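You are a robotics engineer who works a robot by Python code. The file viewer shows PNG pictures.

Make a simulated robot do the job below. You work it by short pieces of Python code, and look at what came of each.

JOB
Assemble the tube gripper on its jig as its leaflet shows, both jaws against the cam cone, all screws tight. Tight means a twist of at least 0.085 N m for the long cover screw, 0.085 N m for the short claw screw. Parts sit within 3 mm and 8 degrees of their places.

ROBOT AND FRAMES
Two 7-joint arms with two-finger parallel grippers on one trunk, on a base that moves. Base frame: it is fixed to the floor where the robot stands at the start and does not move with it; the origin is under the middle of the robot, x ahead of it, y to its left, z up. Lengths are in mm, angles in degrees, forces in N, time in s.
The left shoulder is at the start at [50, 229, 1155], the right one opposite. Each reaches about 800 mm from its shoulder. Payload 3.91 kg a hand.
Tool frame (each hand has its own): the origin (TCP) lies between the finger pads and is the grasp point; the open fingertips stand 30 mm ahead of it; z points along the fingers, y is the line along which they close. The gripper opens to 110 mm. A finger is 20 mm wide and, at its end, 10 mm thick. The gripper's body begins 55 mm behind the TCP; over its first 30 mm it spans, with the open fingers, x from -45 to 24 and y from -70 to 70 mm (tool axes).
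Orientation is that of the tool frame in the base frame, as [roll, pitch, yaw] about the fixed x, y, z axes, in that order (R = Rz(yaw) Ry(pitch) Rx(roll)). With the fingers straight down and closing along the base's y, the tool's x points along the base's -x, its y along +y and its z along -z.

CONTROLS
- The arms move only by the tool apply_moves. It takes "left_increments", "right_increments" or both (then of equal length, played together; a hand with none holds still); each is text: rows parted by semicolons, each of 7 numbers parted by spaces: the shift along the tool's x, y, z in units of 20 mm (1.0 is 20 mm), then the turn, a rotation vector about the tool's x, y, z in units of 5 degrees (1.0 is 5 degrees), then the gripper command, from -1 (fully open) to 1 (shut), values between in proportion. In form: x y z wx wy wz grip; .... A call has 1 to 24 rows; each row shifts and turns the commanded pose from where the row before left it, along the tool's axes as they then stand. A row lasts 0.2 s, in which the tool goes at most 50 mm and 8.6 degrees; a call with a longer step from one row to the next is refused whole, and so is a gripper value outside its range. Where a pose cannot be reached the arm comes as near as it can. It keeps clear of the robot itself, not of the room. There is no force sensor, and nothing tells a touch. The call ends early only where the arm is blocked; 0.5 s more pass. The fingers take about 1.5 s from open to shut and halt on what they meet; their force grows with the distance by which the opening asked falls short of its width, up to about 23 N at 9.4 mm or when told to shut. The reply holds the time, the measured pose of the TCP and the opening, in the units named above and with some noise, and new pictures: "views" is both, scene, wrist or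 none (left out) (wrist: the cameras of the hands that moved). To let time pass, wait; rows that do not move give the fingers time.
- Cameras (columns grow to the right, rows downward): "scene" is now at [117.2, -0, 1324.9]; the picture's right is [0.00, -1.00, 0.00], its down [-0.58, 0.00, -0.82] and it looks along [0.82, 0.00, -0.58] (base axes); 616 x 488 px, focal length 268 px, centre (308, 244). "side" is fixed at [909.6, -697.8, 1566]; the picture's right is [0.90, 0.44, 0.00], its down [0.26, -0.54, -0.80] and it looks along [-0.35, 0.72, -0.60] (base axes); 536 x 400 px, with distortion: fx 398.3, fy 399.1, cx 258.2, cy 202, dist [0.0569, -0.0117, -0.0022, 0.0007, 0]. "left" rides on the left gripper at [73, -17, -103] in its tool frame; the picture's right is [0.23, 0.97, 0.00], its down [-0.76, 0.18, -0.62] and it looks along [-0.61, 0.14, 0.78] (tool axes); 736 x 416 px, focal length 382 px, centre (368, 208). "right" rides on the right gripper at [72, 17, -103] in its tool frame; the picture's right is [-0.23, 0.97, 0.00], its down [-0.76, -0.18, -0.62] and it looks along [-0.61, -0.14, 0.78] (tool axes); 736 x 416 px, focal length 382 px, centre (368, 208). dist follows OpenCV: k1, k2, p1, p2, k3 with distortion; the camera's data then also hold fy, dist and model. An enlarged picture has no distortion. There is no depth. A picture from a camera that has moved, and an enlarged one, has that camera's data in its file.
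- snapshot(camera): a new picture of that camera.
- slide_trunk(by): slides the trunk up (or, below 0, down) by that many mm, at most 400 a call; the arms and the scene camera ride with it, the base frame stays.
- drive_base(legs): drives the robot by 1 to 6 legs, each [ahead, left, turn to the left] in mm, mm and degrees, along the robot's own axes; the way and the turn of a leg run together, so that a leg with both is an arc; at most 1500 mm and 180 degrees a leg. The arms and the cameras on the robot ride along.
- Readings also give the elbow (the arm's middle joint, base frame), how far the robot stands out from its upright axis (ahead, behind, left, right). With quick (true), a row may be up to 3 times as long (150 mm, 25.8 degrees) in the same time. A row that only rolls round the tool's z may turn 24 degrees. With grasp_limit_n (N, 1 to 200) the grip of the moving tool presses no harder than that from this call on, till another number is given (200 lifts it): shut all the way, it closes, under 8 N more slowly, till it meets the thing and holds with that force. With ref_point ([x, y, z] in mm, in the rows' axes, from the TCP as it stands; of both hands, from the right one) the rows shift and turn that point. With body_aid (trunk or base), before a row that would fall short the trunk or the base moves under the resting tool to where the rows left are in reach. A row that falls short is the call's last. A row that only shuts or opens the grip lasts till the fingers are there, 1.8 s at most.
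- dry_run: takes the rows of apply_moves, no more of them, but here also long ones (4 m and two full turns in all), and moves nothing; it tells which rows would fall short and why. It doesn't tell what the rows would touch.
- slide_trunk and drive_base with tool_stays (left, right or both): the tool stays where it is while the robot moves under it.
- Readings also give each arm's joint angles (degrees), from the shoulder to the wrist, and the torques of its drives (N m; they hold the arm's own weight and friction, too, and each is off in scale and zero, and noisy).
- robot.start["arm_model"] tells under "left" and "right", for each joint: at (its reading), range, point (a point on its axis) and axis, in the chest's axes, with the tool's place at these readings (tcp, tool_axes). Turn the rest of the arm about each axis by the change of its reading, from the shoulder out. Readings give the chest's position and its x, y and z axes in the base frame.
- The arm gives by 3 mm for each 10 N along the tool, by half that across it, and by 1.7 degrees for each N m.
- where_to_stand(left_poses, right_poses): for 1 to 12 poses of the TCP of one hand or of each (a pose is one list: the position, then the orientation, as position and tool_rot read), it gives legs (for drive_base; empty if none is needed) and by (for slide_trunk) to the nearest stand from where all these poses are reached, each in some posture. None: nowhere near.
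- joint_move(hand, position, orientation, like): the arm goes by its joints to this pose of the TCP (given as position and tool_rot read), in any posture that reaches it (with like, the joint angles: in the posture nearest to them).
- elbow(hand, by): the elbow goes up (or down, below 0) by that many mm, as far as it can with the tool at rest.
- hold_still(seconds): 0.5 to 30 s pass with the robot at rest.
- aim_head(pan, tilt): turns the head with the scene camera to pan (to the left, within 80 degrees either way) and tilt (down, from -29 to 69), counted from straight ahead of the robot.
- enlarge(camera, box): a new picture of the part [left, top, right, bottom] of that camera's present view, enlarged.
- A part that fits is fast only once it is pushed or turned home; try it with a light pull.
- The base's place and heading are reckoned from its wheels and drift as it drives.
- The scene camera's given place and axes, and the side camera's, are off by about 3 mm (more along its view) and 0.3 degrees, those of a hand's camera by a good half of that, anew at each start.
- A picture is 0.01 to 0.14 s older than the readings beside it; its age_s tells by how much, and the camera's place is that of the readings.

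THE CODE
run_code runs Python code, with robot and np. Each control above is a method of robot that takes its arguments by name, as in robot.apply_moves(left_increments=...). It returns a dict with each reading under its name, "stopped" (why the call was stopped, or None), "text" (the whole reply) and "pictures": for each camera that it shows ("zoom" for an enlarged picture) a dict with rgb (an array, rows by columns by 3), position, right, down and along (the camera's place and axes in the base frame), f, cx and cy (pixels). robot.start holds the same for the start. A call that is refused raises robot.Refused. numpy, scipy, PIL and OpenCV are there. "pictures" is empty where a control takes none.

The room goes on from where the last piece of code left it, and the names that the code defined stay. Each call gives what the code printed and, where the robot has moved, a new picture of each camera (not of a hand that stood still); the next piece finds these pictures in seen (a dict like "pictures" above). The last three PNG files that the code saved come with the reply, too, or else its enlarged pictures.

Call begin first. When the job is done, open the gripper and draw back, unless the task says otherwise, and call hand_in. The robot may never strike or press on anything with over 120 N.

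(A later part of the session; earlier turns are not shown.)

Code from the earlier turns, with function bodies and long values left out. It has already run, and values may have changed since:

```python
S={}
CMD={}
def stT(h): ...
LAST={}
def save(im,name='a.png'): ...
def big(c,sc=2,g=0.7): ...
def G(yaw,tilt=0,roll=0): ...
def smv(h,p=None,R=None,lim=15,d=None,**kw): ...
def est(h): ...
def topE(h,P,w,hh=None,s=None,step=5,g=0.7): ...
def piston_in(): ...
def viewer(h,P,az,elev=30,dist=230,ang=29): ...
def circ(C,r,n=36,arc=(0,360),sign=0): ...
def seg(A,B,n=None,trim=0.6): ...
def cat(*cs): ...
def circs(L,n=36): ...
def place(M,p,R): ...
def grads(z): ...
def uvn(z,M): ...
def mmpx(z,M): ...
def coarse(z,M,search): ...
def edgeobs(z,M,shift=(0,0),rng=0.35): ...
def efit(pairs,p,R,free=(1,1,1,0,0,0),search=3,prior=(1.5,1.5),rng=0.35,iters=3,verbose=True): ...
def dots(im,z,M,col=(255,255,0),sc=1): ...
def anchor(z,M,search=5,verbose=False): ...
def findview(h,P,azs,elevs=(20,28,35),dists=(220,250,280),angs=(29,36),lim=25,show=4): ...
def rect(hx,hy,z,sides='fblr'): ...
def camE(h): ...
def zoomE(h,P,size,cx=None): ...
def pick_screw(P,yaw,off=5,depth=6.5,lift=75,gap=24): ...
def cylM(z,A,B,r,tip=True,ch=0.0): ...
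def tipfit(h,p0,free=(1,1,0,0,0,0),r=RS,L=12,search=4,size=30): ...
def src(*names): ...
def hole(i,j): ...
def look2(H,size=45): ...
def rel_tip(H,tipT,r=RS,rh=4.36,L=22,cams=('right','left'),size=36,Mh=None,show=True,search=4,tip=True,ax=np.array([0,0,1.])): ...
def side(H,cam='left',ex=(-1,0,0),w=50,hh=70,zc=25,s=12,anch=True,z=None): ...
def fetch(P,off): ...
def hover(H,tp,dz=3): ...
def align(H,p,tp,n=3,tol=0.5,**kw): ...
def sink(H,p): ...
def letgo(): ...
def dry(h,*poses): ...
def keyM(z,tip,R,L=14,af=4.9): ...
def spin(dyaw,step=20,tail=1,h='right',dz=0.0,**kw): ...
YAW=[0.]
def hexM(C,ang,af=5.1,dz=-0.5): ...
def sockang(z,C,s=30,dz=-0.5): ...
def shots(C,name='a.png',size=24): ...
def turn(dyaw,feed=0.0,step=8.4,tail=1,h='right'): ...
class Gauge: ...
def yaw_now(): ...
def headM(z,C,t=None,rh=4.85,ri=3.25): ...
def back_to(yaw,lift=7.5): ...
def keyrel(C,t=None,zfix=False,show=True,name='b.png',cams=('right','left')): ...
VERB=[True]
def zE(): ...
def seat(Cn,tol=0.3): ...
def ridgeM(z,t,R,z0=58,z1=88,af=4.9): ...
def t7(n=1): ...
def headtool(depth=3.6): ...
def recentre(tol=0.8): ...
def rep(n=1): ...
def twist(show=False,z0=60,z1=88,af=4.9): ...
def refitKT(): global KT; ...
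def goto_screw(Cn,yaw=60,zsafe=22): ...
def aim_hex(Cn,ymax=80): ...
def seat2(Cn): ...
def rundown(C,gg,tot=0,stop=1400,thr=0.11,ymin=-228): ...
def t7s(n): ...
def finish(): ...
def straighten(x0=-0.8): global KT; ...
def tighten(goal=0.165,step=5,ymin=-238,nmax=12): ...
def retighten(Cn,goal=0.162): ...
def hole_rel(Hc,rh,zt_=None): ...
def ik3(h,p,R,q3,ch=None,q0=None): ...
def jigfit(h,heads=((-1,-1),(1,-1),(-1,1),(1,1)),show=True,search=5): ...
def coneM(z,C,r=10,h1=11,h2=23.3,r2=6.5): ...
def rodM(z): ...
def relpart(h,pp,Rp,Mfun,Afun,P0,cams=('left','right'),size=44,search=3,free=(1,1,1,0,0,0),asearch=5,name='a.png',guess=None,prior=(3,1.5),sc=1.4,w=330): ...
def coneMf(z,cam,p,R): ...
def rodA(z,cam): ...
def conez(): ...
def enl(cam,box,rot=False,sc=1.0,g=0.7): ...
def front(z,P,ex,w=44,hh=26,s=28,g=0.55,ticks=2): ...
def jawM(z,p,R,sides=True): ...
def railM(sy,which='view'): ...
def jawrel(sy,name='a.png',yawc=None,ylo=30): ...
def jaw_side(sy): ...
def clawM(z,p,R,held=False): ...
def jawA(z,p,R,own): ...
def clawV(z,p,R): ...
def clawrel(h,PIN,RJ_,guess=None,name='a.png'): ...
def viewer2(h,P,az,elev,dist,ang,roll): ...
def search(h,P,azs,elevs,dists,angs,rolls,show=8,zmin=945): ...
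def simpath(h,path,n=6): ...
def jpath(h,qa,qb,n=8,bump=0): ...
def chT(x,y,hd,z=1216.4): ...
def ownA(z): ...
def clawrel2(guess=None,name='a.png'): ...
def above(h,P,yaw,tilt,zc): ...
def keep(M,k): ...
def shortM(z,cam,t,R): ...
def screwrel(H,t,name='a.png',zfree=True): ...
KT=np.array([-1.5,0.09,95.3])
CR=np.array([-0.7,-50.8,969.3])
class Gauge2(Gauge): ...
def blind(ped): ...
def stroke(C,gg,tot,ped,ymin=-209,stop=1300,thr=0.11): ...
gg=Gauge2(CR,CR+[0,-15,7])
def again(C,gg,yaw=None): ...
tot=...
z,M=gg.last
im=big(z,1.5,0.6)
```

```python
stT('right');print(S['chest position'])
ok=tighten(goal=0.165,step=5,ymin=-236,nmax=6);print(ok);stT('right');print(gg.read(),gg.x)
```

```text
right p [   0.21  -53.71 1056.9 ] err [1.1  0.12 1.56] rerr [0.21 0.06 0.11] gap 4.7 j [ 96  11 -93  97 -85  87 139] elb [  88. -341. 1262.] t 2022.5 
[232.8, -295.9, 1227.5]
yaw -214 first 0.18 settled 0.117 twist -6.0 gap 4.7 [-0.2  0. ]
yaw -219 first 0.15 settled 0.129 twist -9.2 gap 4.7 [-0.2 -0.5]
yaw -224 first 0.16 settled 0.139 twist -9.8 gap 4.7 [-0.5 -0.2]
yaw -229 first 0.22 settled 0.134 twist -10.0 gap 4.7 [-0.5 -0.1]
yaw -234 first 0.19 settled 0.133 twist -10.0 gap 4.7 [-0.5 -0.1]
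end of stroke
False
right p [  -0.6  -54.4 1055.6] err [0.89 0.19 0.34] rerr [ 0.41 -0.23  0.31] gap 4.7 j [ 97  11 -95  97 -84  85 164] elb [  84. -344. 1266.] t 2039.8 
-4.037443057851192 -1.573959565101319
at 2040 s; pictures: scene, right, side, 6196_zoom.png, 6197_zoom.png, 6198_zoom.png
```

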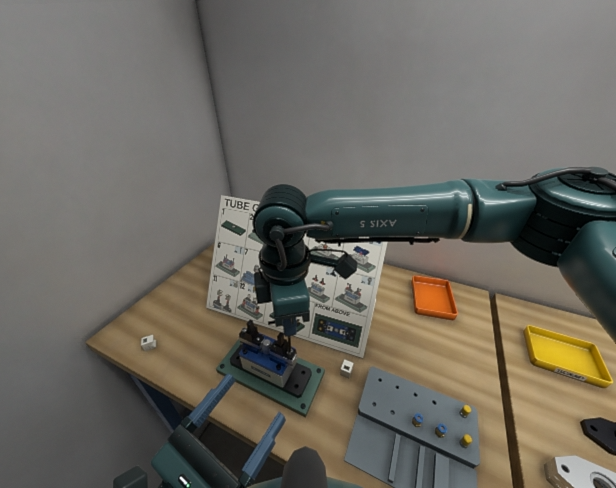

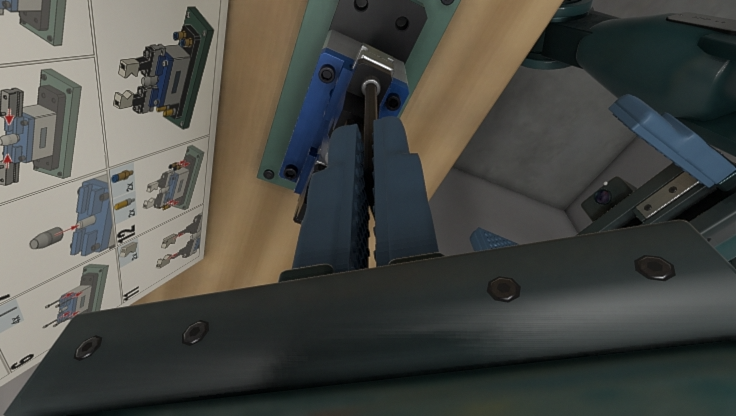

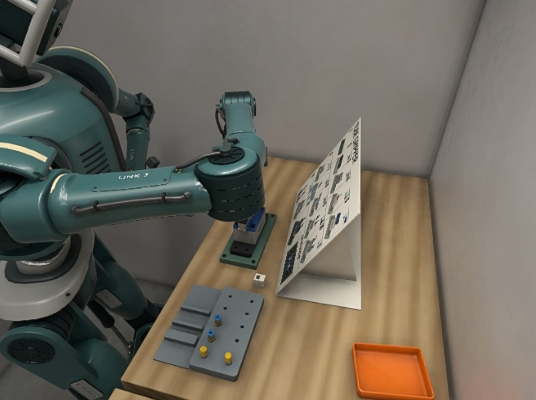

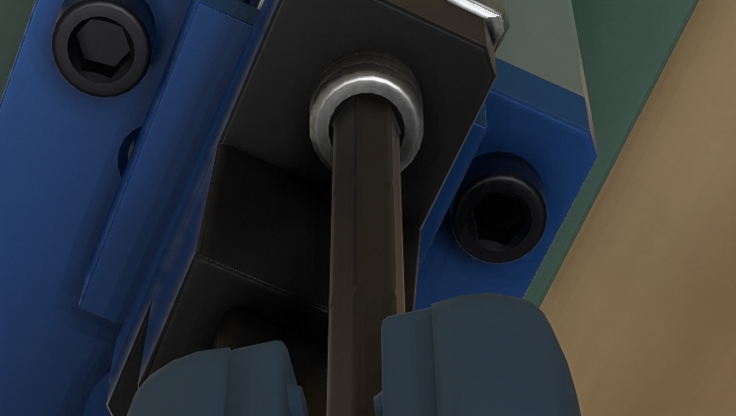

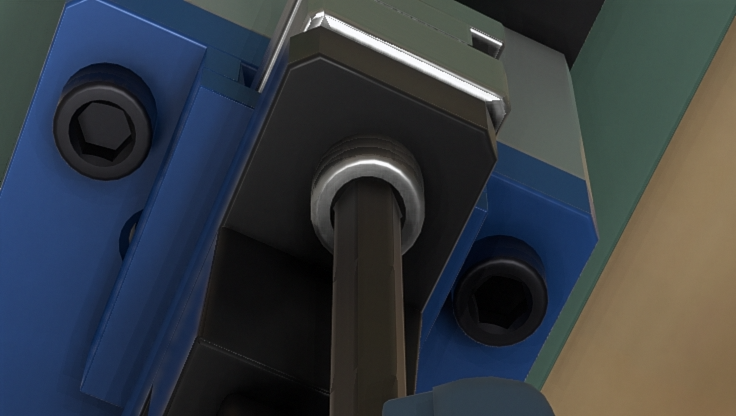

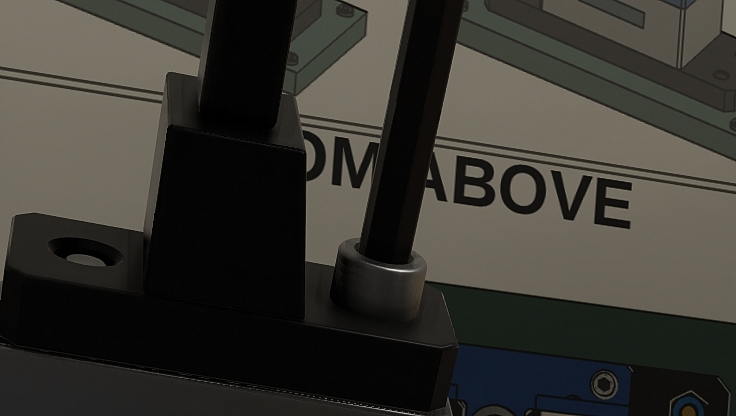

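```python
v=finish()
Cn=CR+[0,gg.x,gg.h]
goto_screw(Cn,yaw=40,zsafe=22);aim_hex(Cn,ymax=80);dep=seat2(Cn)
print('baseline seated',t7(8))
straighten();ok=tighten(goal=0.16,nmax=8,step=5);print(ok,gg.read(),gg.x)
shots(Cn,'a.png')
```

```text
settled 0.137
eased 0.018
free 0.011 gap 4.4 twist -7.75
[-2.24  0.1  95.3 ]
right p [  -3.4   -54.17 1082.7 ] err [-1.05 -0.28  0.14] rerr [-0.06  0.08  0.05] gap 4.4 j [  92   10  -84   96  -87   97 -109] elb [  86. -337. 1236.] t 2052.6 
fine right err [1.2  0.44 0.33] [-0.23  0.18 -0.02]
socket angle 19.0 q 1.31 0.62 start yaw 79.0
seat True depth 3.9
baseline seated 0.01875
off after [-0.77  0.06  0.  ] [-0.76  0.06  0.  ]
yaw 74 low 0.08
yaw 69 first 0.11 settled 0.106 twist -8.5 gap 4.4 [ 0.4 -0. ]
yaw 64 first 0.20 settled 0.163 twist -4.0 gap 4.4 [ 0.4 -0. ]
True -3.8523266511721204 -0.9791902406214916
at 2074 s; pictures: scene, right, side, b.png, a.png
```

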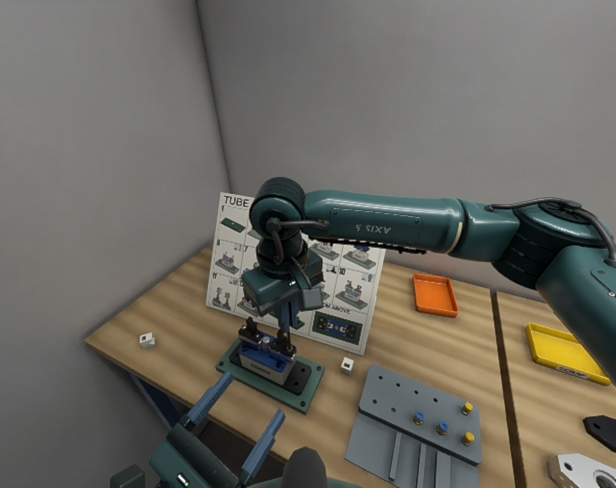

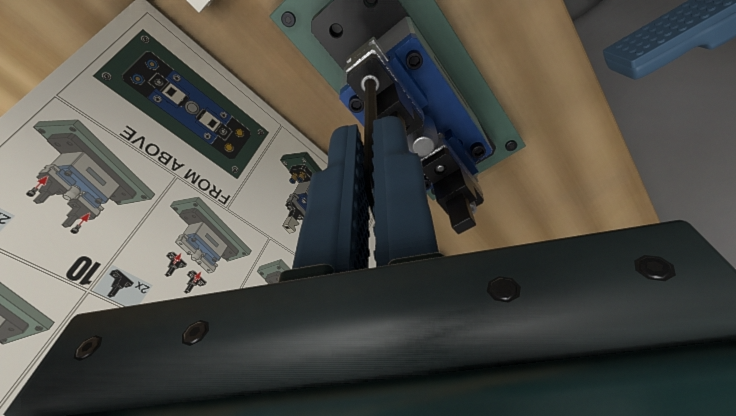

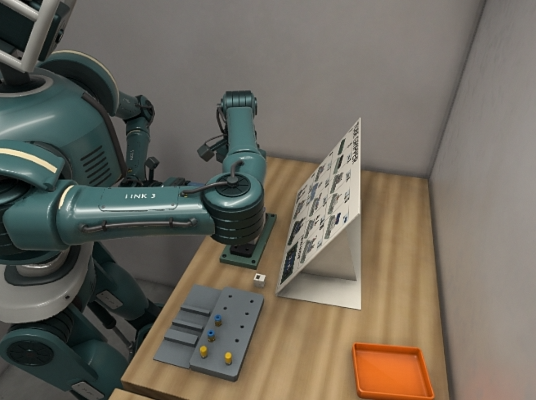

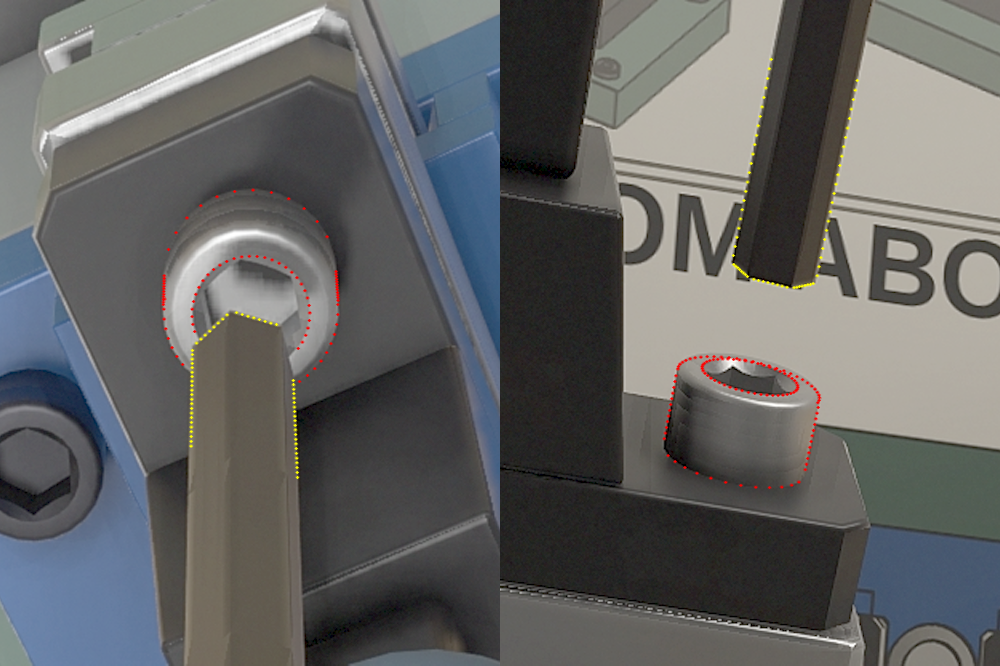

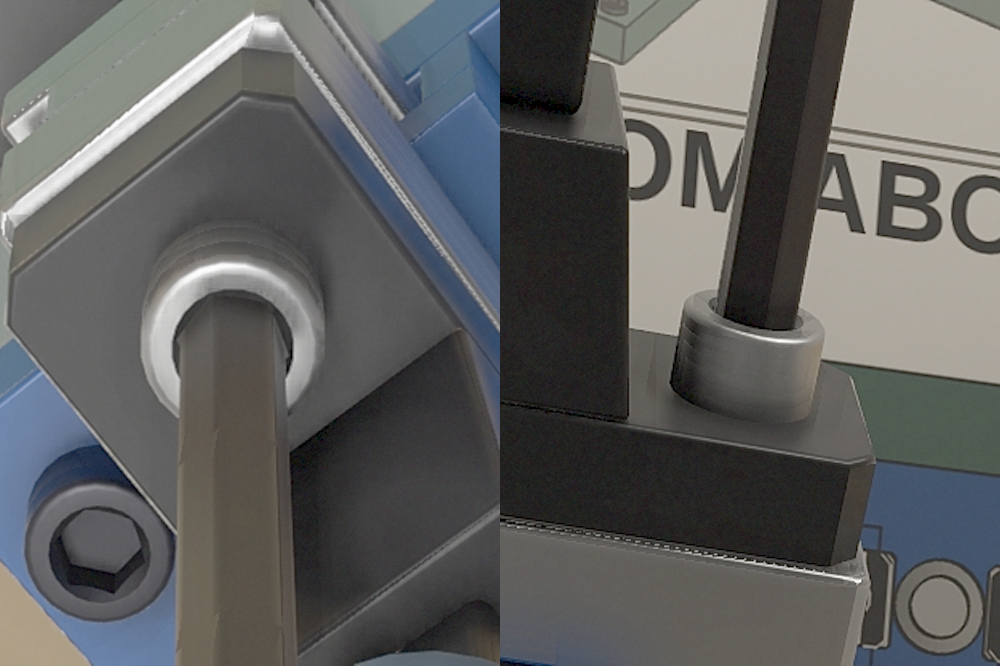

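```python
h='right'
v=finish()
smv(h,d=[0,0,1120-CMD[h][0][2]],step=15)
pv,Rv=viewer2('left',[0,44,962],-10,19,255,27,180);smv('left',pv,Rv,step=20)
CLs=np.array([0.4,48.9,969.3]);R=G(0)
path=[(CLs+[0,0,55]-R@KT,R),(CLs+[0,0,-8]-G(40)@KT,G(40)),(CLs-G(-60)@KT,G(-60)),(CLs-G(-160)@KT,G(-160)),(CLs-G(-240)@KT,G(-240))]
simpath(h,path);r=dry(h,*path)
if r['text'].startswith('every row'):
    smv(h,*path[0],step=25);YAW[0]=0
    goto_screw(CLs,yaw=0,zsafe=22);aim_hex(CLs,ymax=52)
    zl=zoomE('left',CLs,30);zl=anchor(zl,headM(zl,CLs),search=4);print(zl['shift'],zl['q']);im=big(zl,1.4,0.6);dots(im,zl,headM(zl,CLs),sc=1.4)
    save(np.hstack([LAST['hex'],im[:550]]))
```

```text
settled 0.142
eased -0.004
free 0.024 gap 4.4 twist -2.25
[-0.8   0.13 95.3 ]
right p [  -1.44  -49.92 1120.3 ] err [-0.27  1.99  0.3 ] rerr [-0.14 -0.07 -0.18] gap 4.4 j [  96    9  -80   94  -84  100 -138] elb [  87. -335. 1256.] t 2083.5 
left p [-129.4    48.45  987.1 ] err [-0.08 -0.99 -0.31] rerr [-0.04  0.11 -0.16] gap 89.5 j [  34   75 -100  130  -99  -56  -42] elb [-480.  267. 1136.] t 2084.9 
[  -0.   49. 1120.] [ 98.  -9. -84.  65. -85.  98. -80.] 0.0 {'leaf': (193, 'fing'), 'wallL': (331, 'body'), 'wallB': (334, 'upper'), 'other': (129, 'fing/fing')} 1087 elb [  33. -247. 1267.]
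[  -0.   48. 1057.] [  92.   -9.  -88.   68.  -89.   93. -119.] 0.0 {'leaf': (159, 'fing'), 'wallL': (329, 'body'), 'wallB': (373, 'upper'), 'other': (90, 'fing/fing')} 1024 elb [  39. -249. 1232.]
[  -0.   50. 1065.] [ 93.  -9. -88.  67. -88.  93. -19.] 0.0 {'leaf': (160, 'fing'), 'wallL': (288, 'cam'), 'wallB': (373, 'upper'), 'other': (91, 'fing/fing')} 1025 elb [  38. -248. 1238.]
[   1.   49. 1065.] [ 94.  -9. -89.  67. -87.  92.  81.] 0.0 {'leaf': (148, 'cam'), 'wallL': (284, 'cam'), 'wallB': (363, 'cam'), 'other': (93, 'fing/fing')} 1032 elb [  38. -249. 1242.]
[   1.   48. 1065.] [ 94.  -9. -90.  67. -86.  91. 161.] 0.0 {'leaf': (149, 'cam'), 'wallL': (329, 'body'), 'wallB': (363, 'cam'), 'other': (97, 'fing/fing')} 1032 elb [  38. -250. 1246.]
every row is in reach
right p [   0.58   49.1  1118.8 ] err [ 0.98  0.34 -0.8 ] rerr [ 0.    0.1  -0.25] gap 4.4 j [ 98 -10 -84  65 -85  98 -80] elb [  31. -247. 1265.] t 2087.3 
right p [   1.66   47.52 1085.6 ] err [ 2.06 -1.24 -1.  ] rerr [ 0.1   0.1  -0.15] gap 4.4 j [ 95  -9 -86  66 -87  95 -79] elb [  36. -248. 1249.] t 2088.5 
fine right err [ 0.28 -0.27 -0.43] [-0.01  0.08 -0.06]
socket angle 32.0 q 1.46 0.64 start yaw 32.0
[-1.92 -1.84 -1.45] 0.37719298245614036
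at 2091 s; pictures: scene, right, left, side, a.png
```

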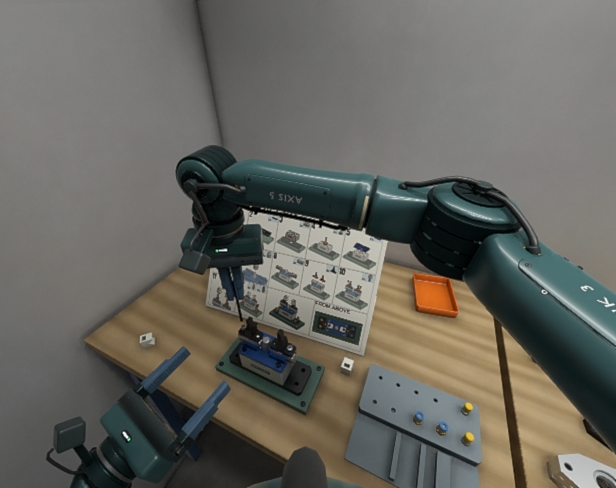

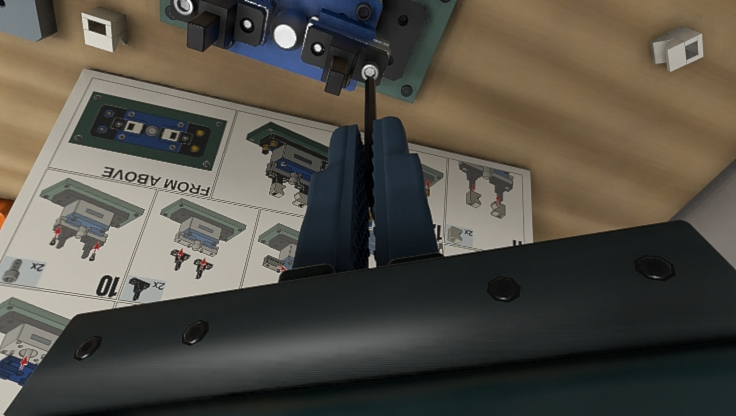

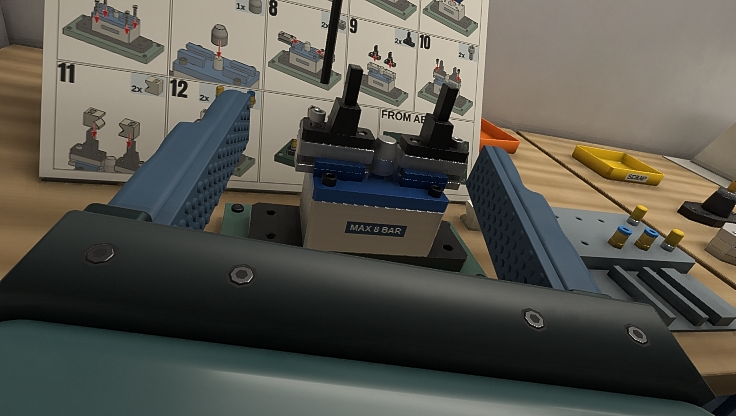

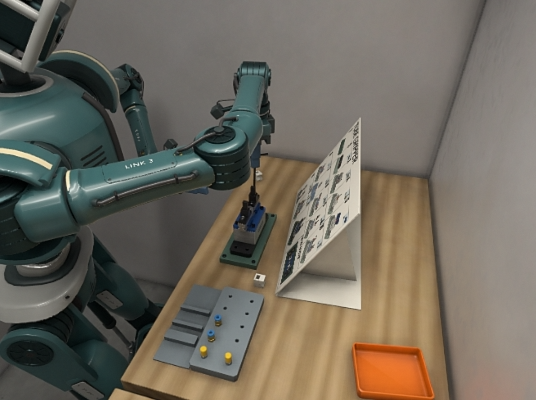

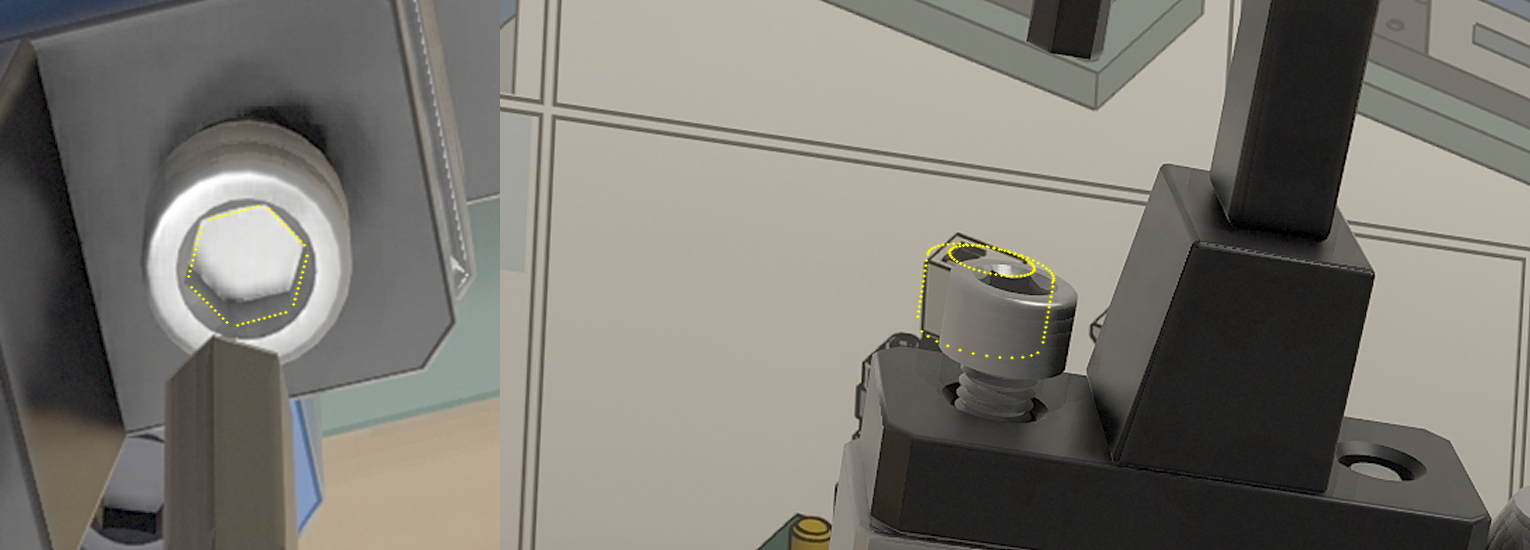

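```python
pv,Rv=viewer2('left',[0,44,962],-6,13,255,27,180);simpath('left',[(pv,Rv)]);smv('left',pv,Rv,step=10)
CLs=np.array([0.4,48.9,969.3])
zl=zoomE('left',CLs,30);zl=anchor(zl,headM(zl,CLs),search=4);print(zl['shift'],zl['q']);im=big(zl,1.4,0.6);dots(im,zl,headM(zl,CLs),sc=1.4)
save(im)
```

```text
[-131.   41.  974.] [  30.   67. -100.  125. -102.  -66.  -45.] 0.0 {'leaf': (225, 'fing'), 'wallL': (117, 'upper'), 'wallB': (556, 'fing'), 'other': (103, 'fing/fing')} 882 elb [-460.  258. 1101.]
left p [-132.04   39.04  972.3 ] err [-0.72 -1.57 -1.56] rerr [-0.01 -0.1  -0.25] gap 89.5 j [  30   68 -100  125 -102  -66  -45] elb [-458.  257. 1099.] t 2091.8 
[3.16 0.07 0.82] 0.45614035087719296
at 2092 s; pictures: scene, left, side, a.png
```

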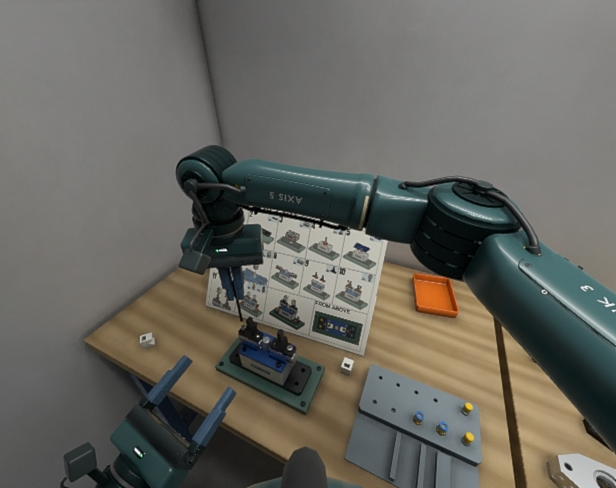

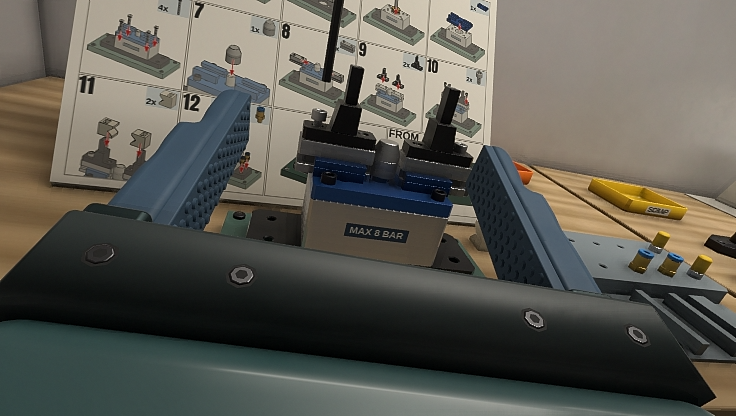

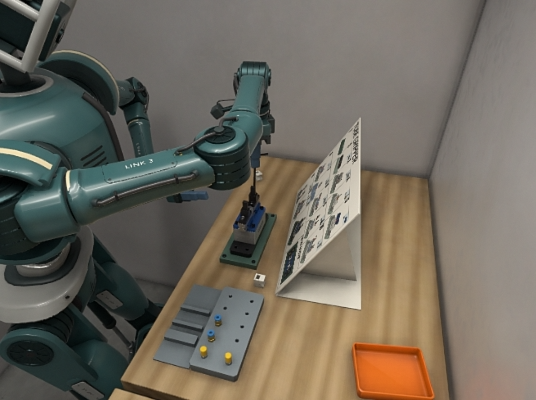

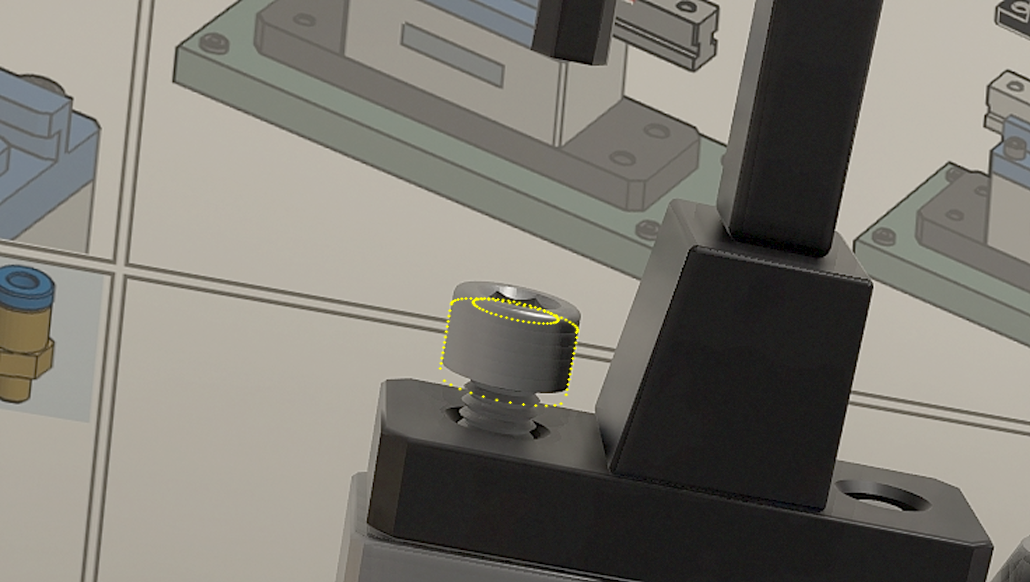

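```python
pv,Rv=viewer2('left',[0,44,962],-3,16.5,255,27,180);smv('left',pv,Rv,step=10)
zl=zoomE('left',CLs,30);zl=anchor(zl,headM(zl,CLs),search=4);print(zl['shift'],zl['q']);im=big(zl,1.4,0.6);dots(im,zl,headM(zl,CLs),sc=1.4)
save(im)
```

```text
left p [-131.42   33.18  981.7 ] err [-1.42 -0.51 -0.09] rerr [-0.08  0.11 -0.36] gap 89.5 j [ 29  68 -99 130 -95 -64 -53] elb [-458.  254. 1104.] t 2092.8 
[ 1.79 -0.45 -0.6 ] 0.5263157894736842
at 2093 s; pictures: scene, left, side, a.png
```

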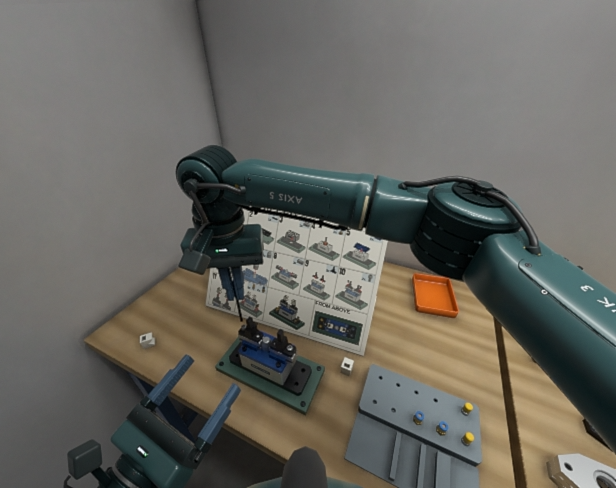

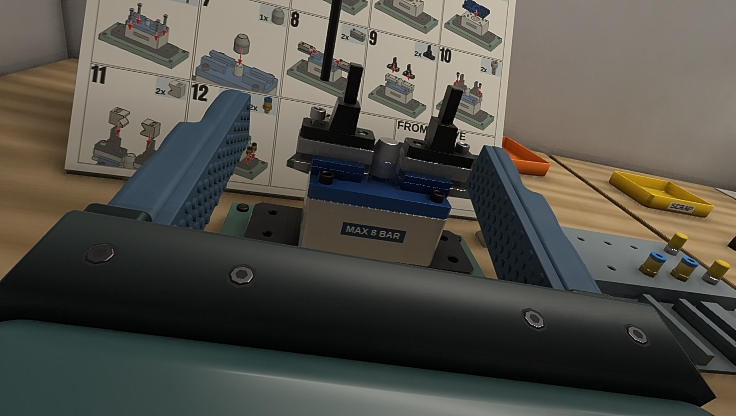

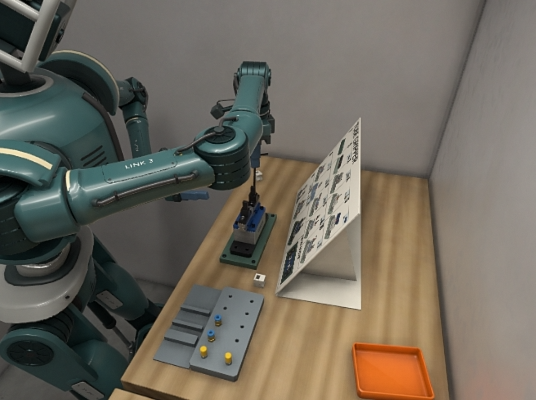

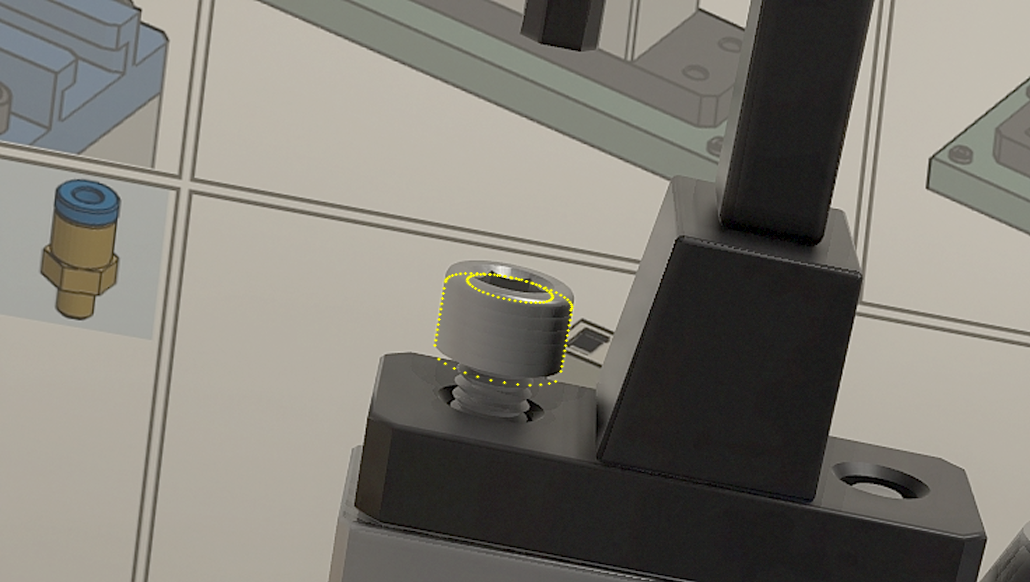

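```python
headM0=headM
def headM(z,C,t=None,rh=4.85,ri=3.25):
    M=headM0(z,C,t,rh,ri);v=z['position']-C
    if v[2]/np.linalg.norm(v)<0.45:
        r=np.linalg.norm((M[0]-C)[:,:2],axis=1);M=keep(M,r>4)
        c=cylM(z,C+[0,0,-0.8],C+[0,0,-5.85],rh,tip=True);M=cat(M,keep(c,c[0][:,2]<C[2]-5.8))
    return M
zl=zoomE('left',CLs,30);zl=anchor(zl,headM(zl,CLs),search=4);print(zl['shift'],zl['q']);im=big(zl,1.4,0.6);dots(im,zl,headM(zl,CLs),sc=1.4)
save(im,'c.png')
if zl['q']>0.6:
    VERB[0]=True;dep=seat2(CLs);VERB[0]=False;shots(CLs,'a.png')
```

```text
[ 4.94 -0.56 -2.08] 0.6333333333333333
  tip-C [-1.46 -0.79  6.57] est [-1.51  0.19  5.96] q [0.67 0.95 0.69 0.83]
  tip-C [ 0.17 -0.19  6.76] est [0.56 1.28 6.25] q [0.8  0.98 0.73 0.84]
  tip-C [0.17 0.02 1.78] est [0.96 1.15 1.4 ] q [0.8  0.82]
seat True depth 3.6
at 2099 s; pictures: scene, right, side, c.png, b.png, a.png
```

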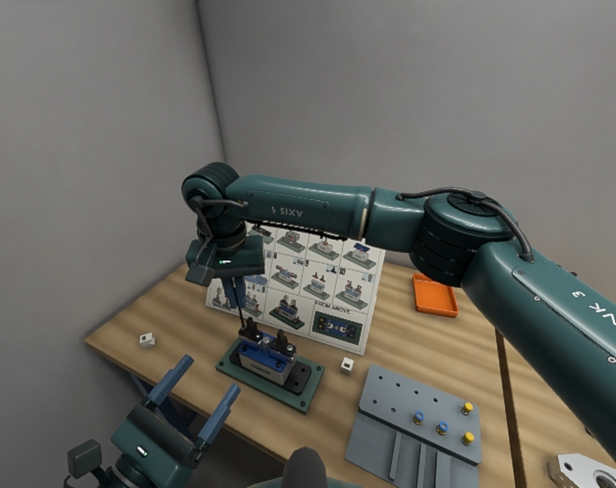

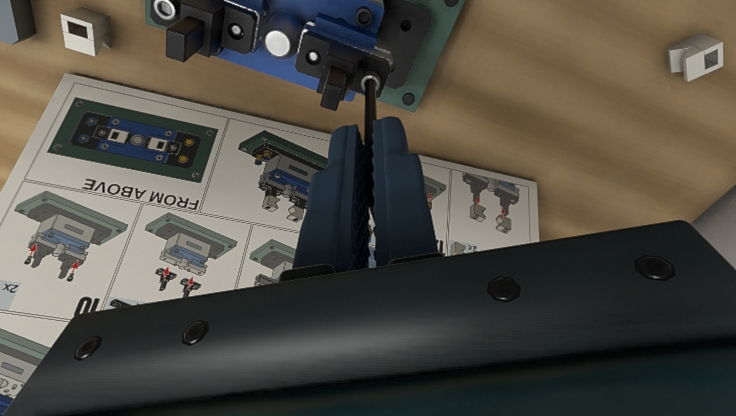

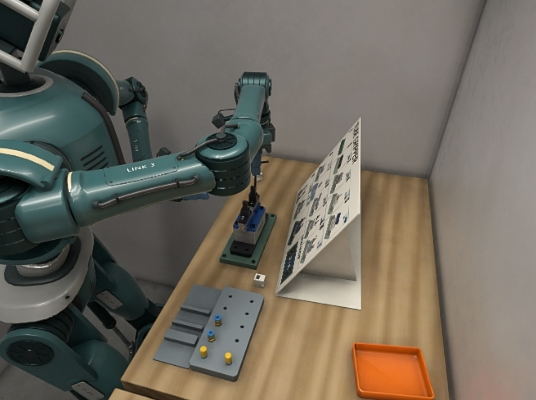

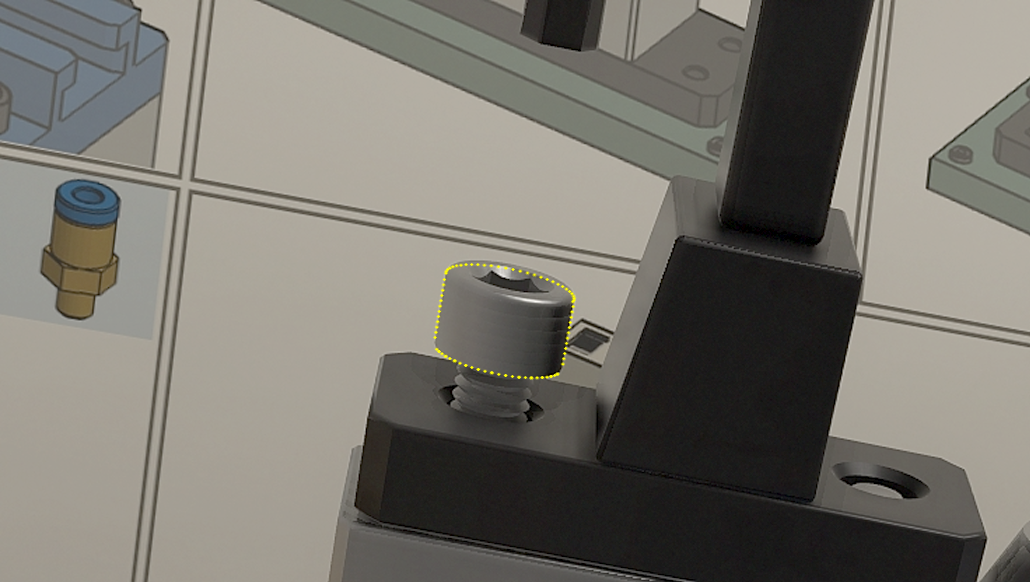

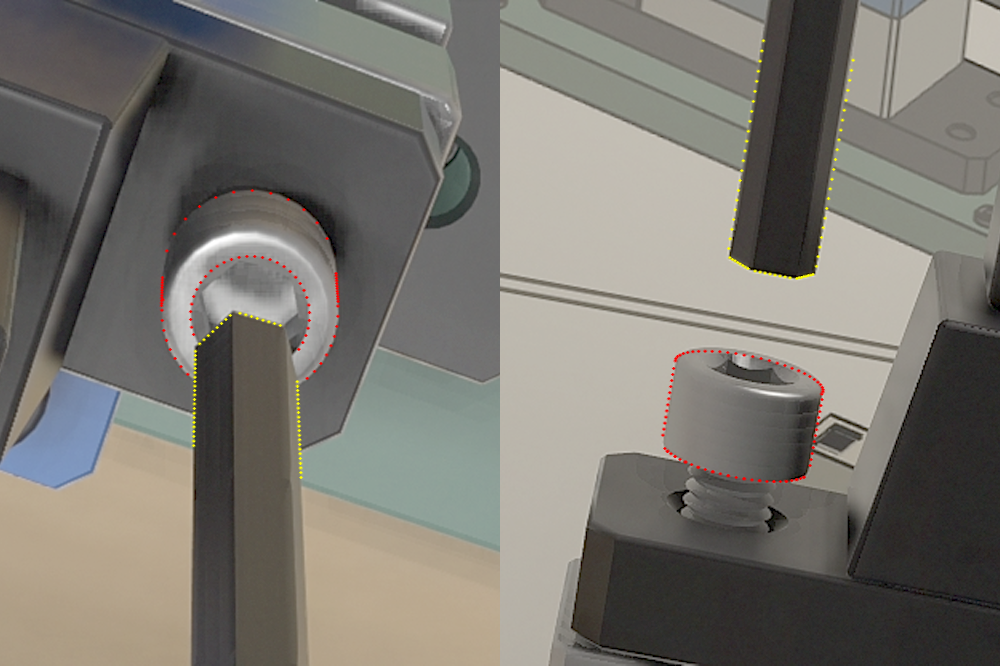

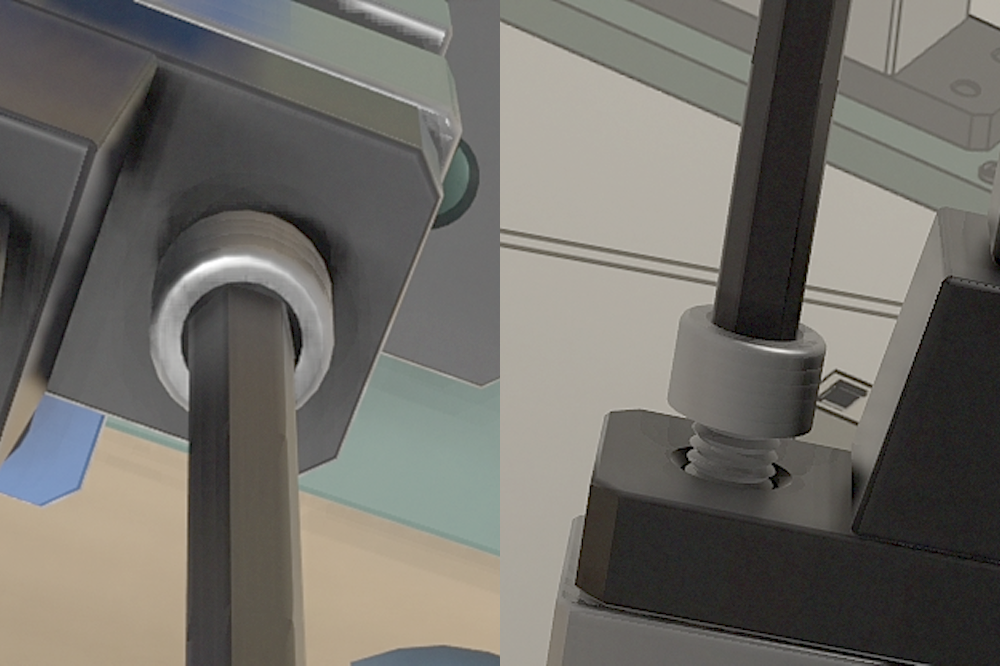

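```python
gg=Gauge2(CLs,CLs+[0,24,5]);print(gg.read(),gg.x,gg.q)
Y0=YAW[0];print(Y0)
tot,done=stroke(CLs,gg,0,90,ymin=Y0-240)
for k in range(2):
    if done or abs(gg.h+tot/360)>0.5: break
    again(CLs,gg,Y0);tot,done=stroke(CLs,gg,tot,90,ymin=Y0-240)
z,M=gg.last;im=big(z,1.5,0.6);dots(im,z,M,sc=1.5);save(im)
```

```text
-0.0018188760712973817 0.000532019272533546 0.6582278481012658
32.055032387411245
tot 60 yaw -27 h -0.14 y 0.08 q 0.75 t7 0.040 [-0.   0.1] depth 4.5
tot 120 yaw -87 h -0.29 y 0.21 q 0.75 t7 0.040 [-0. -0.] depth 4.0
tot 180 yaw -147 h -0.34 y 0.54 q 0.73 t7 0.015 [-0.2 -0.2] depth 4.2
tot 240 yaw -207 h -0.40 y 0.43 q 0.73 t7 0.050 [-0.2 -0.3] depth 4.4
j [  94.   -9.  -87.   66.  -88.   94. -111.] [-0.52 -0.07 95.3 ]
seat True depth 3.6
tot 300 yaw -27 h -0.62 y 0.57 q 0.77 t7 0.050 [-0.1  0.1] depth 3.9
tot 360 yaw -87 h -0.74 y 0.63 q 0.84 t7 0.025 [-0.2 -0. ] depth 4.3
tot 420 yaw -147 h -0.91 y 0.40 q 0.80 t7 0.035 [-1.1 -0.2] depth 4.1
tot 480 yaw -207 h -1.06 y 0.52 q 0.73 t7 0.055 [-1.2  0.1] depth 4.5
j [  93.   -9.  -87.   66.  -88.   94. -112.] [-1.71 -0.03 95.3 ]
seat True depth 4.0
tot 540 yaw -27 h -1.26 y 0.20 q 0.77 t7 0.045 [-0.1  0.1] depth 3.0
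tot 600 yaw -87 h -1.44 y 0.36 q 0.75 t7 0.045 [-0.2  0.1] depth 3.4
tot 660 yaw -147 h -1.60 y 0.26 q 0.78 t7 0.050 [-0.2 -0. ] depth 3.7
tot 720 yaw -207 h -1.75 y 0.14 q 0.68 t7 0.045 [-0.3  0.1] depth 3.2
at 2151 s; pictures: scene, right, side, b.png, a.png
```

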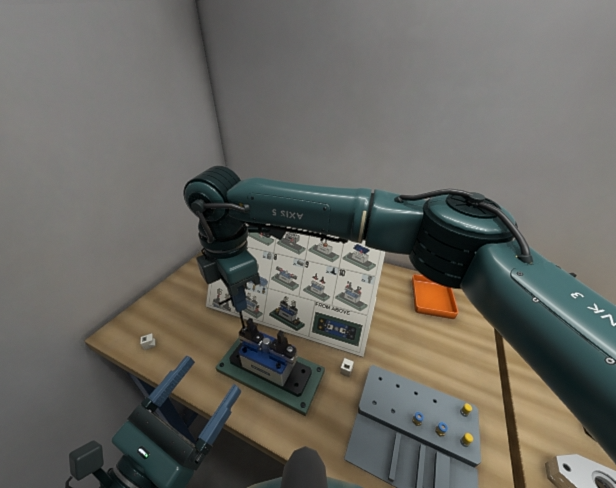

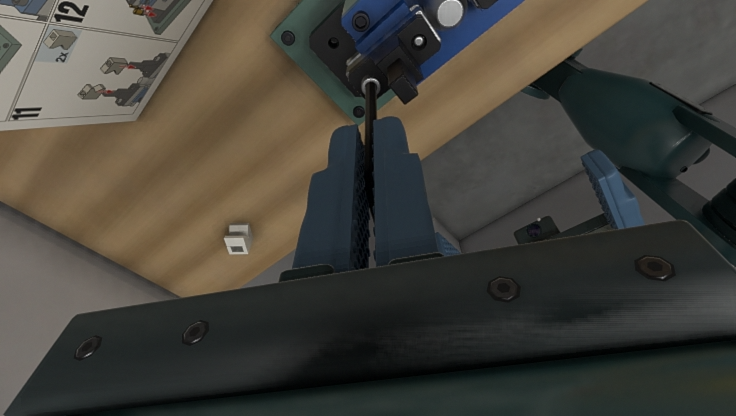

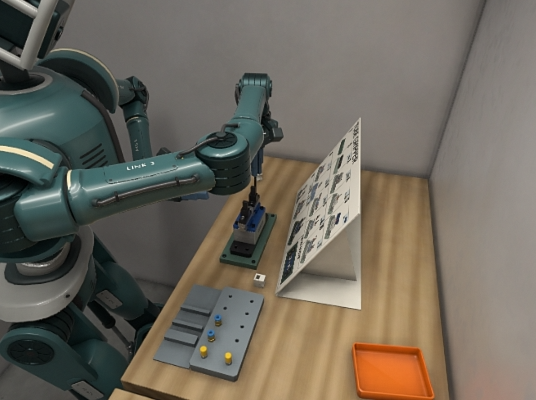

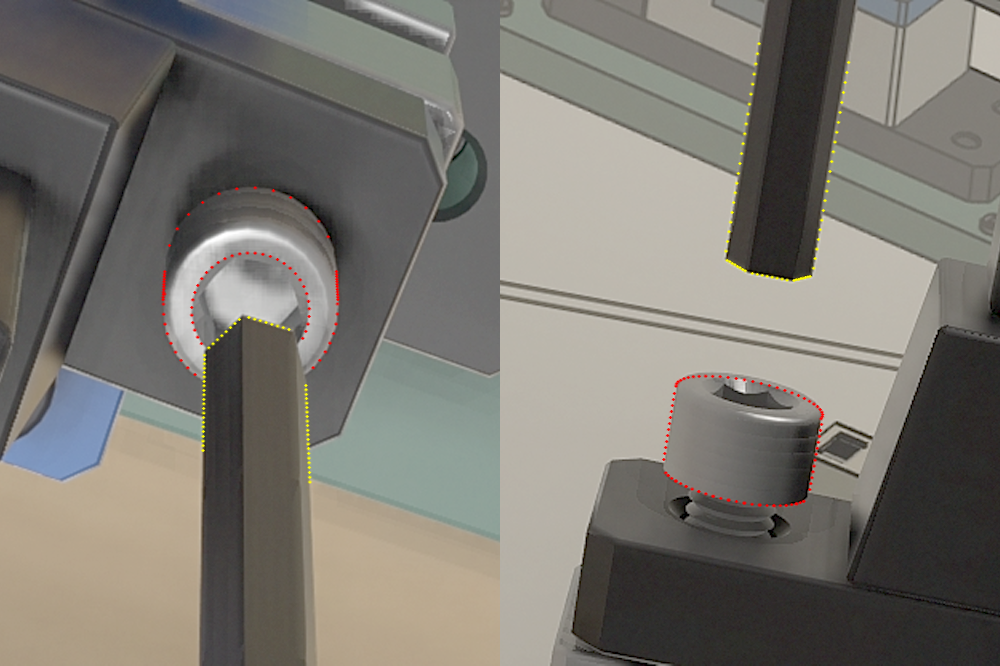

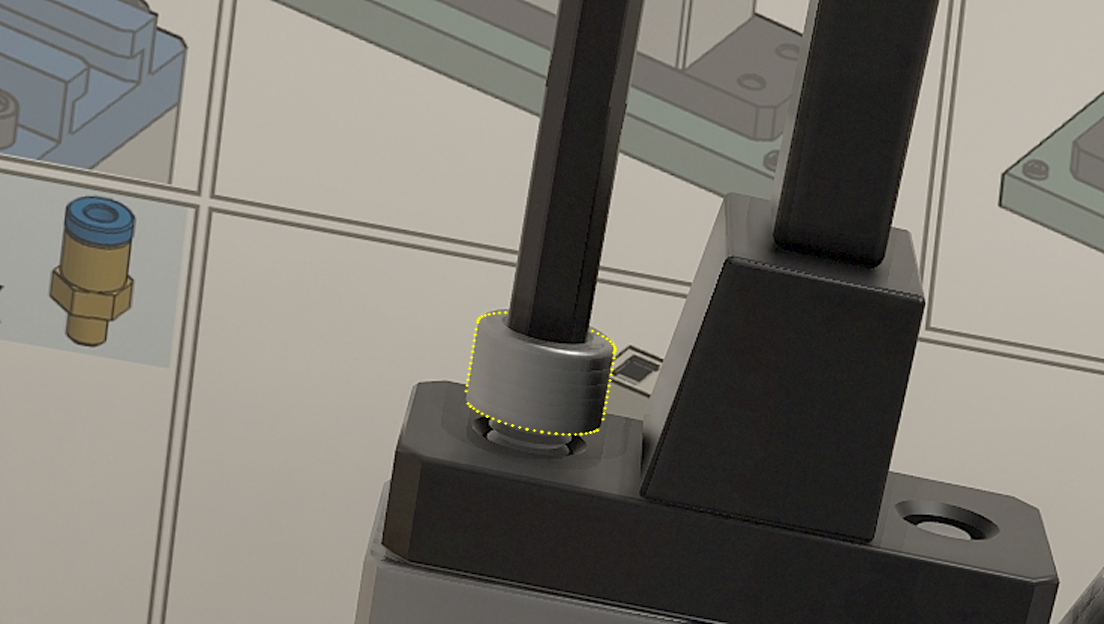

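```python
for k in range(4):
    again(CLs,gg,Y0);tot,done=stroke(CLs,gg,tot,90,ymin=Y0-240,stop=1420)
    if done or abs(gg.h+tot/360)>0.7: break
z,M=gg.last;im=big(z,1.5,0.6);dots(im,z,M,sc=1.5);save(im)
```

```text
j [  93.   -9.  -86.   68.  -89.   94. -111.] [-1.96  0.04 95.3 ]
seat True depth 4.6
tot 780 yaw -27 h -1.92 y 0.20 q 0.71 t7 0.020 [-0.   0.1] depth 4.2
tot 840 yaw -87 h -2.02 y 0.82 q 0.73 t7 0.010 [-0.9 -0.3] depth 4.4
tot 900 yaw -147 h -2.20 y 0.44 q 0.71 t7 0.060 [-0.9 -0.3] depth 4.2
tot 960 yaw -207 h -2.35 y 0.36 q 0.71 t7 0.045 [-1.  -0.1] depth 3.9
j [  92.   -9.  -86.   68.  -90.   94. -111.] [-2.95 -0.05 95.3 ]
seat True depth 3.6
tot 1020 yaw -27 h -2.61 y 1.37 q 0.67 t7 0.025 [-0.1 -0.1] depth 3.7
tot 1080 yaw -87 h -2.78 y 1.24 q 0.68 t7 0.050 [-1.1  0.2] depth 4.0
tot 1140 yaw -147 h -2.83 y 0.96 q 0.72 t7 0.020 [-1.1 -0.1] depth 4.2
tot 1200 yaw -207 h -3.09 y 0.96 q 0.58 t7 0.030 [-1.2  0.2] depth 4.6
j [  92.   -9.  -86.   68.  -90.   94. -110.] [-3.81 -0.02 95.3 ]
seat True depth -0.0
after wiggle 0.10084136350371864
seat True depth 4.5
tot 1260 yaw -27 h -3.40 y 1.07 q 0.67 t7 0.010 [-0.2  0. ] depth 4.0
tot 1320 yaw -87 h -3.55 y 1.35 q 0.71 t7 0.050 [-0.3 -0.1] depth 3.9
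tot 1380 yaw -147 h -3.60 y 1.37 q 0.53 t7 0.050 [-1.   0.3] depth 3.8
tot 1400 yaw -167 h -3.69 y 1.02 q 0.67 t7 0.050 [-1.   0.2] depth 3.9
tot 1420 yaw -187 h -3.71 y 0.98 q 0.68 t7 0.050 [-0.8  0. ] depth 3.9
tot 1440 yaw -207 h -3.77 y 0.98 q 0.71 t7 0.030 [-0.2 -0.2] depth 4.1
j [  93.   -9.  -86.   68.  -89.   94. -110.] [-3.88 -0.13 95.3 ]
seat True depth 0.8
after wiggle 3.179766571363075
tot 1460 yaw 12 h -3.54 y 1.43 q 0.63 t7 0.055 [0.  0.3] depth 4.5
tot 1480 yaw -7 h -3.57 y 1.52 q 0.72 t7 0.105 [0.  0.1] depth 4.7
tot 1500 yaw -27 h -3.59 y 1.65 q 0.67 t7 0.100 [0.1 0.3] depth 4.7
tot 1520 yaw -47 h -3.63 y 1.78 q 0.70 t7 0.185 [0.2 0.3] depth 4.4
   again 0.160
at 2242 s; pictures: scene, right, side, b.png, c.png, a.png
```

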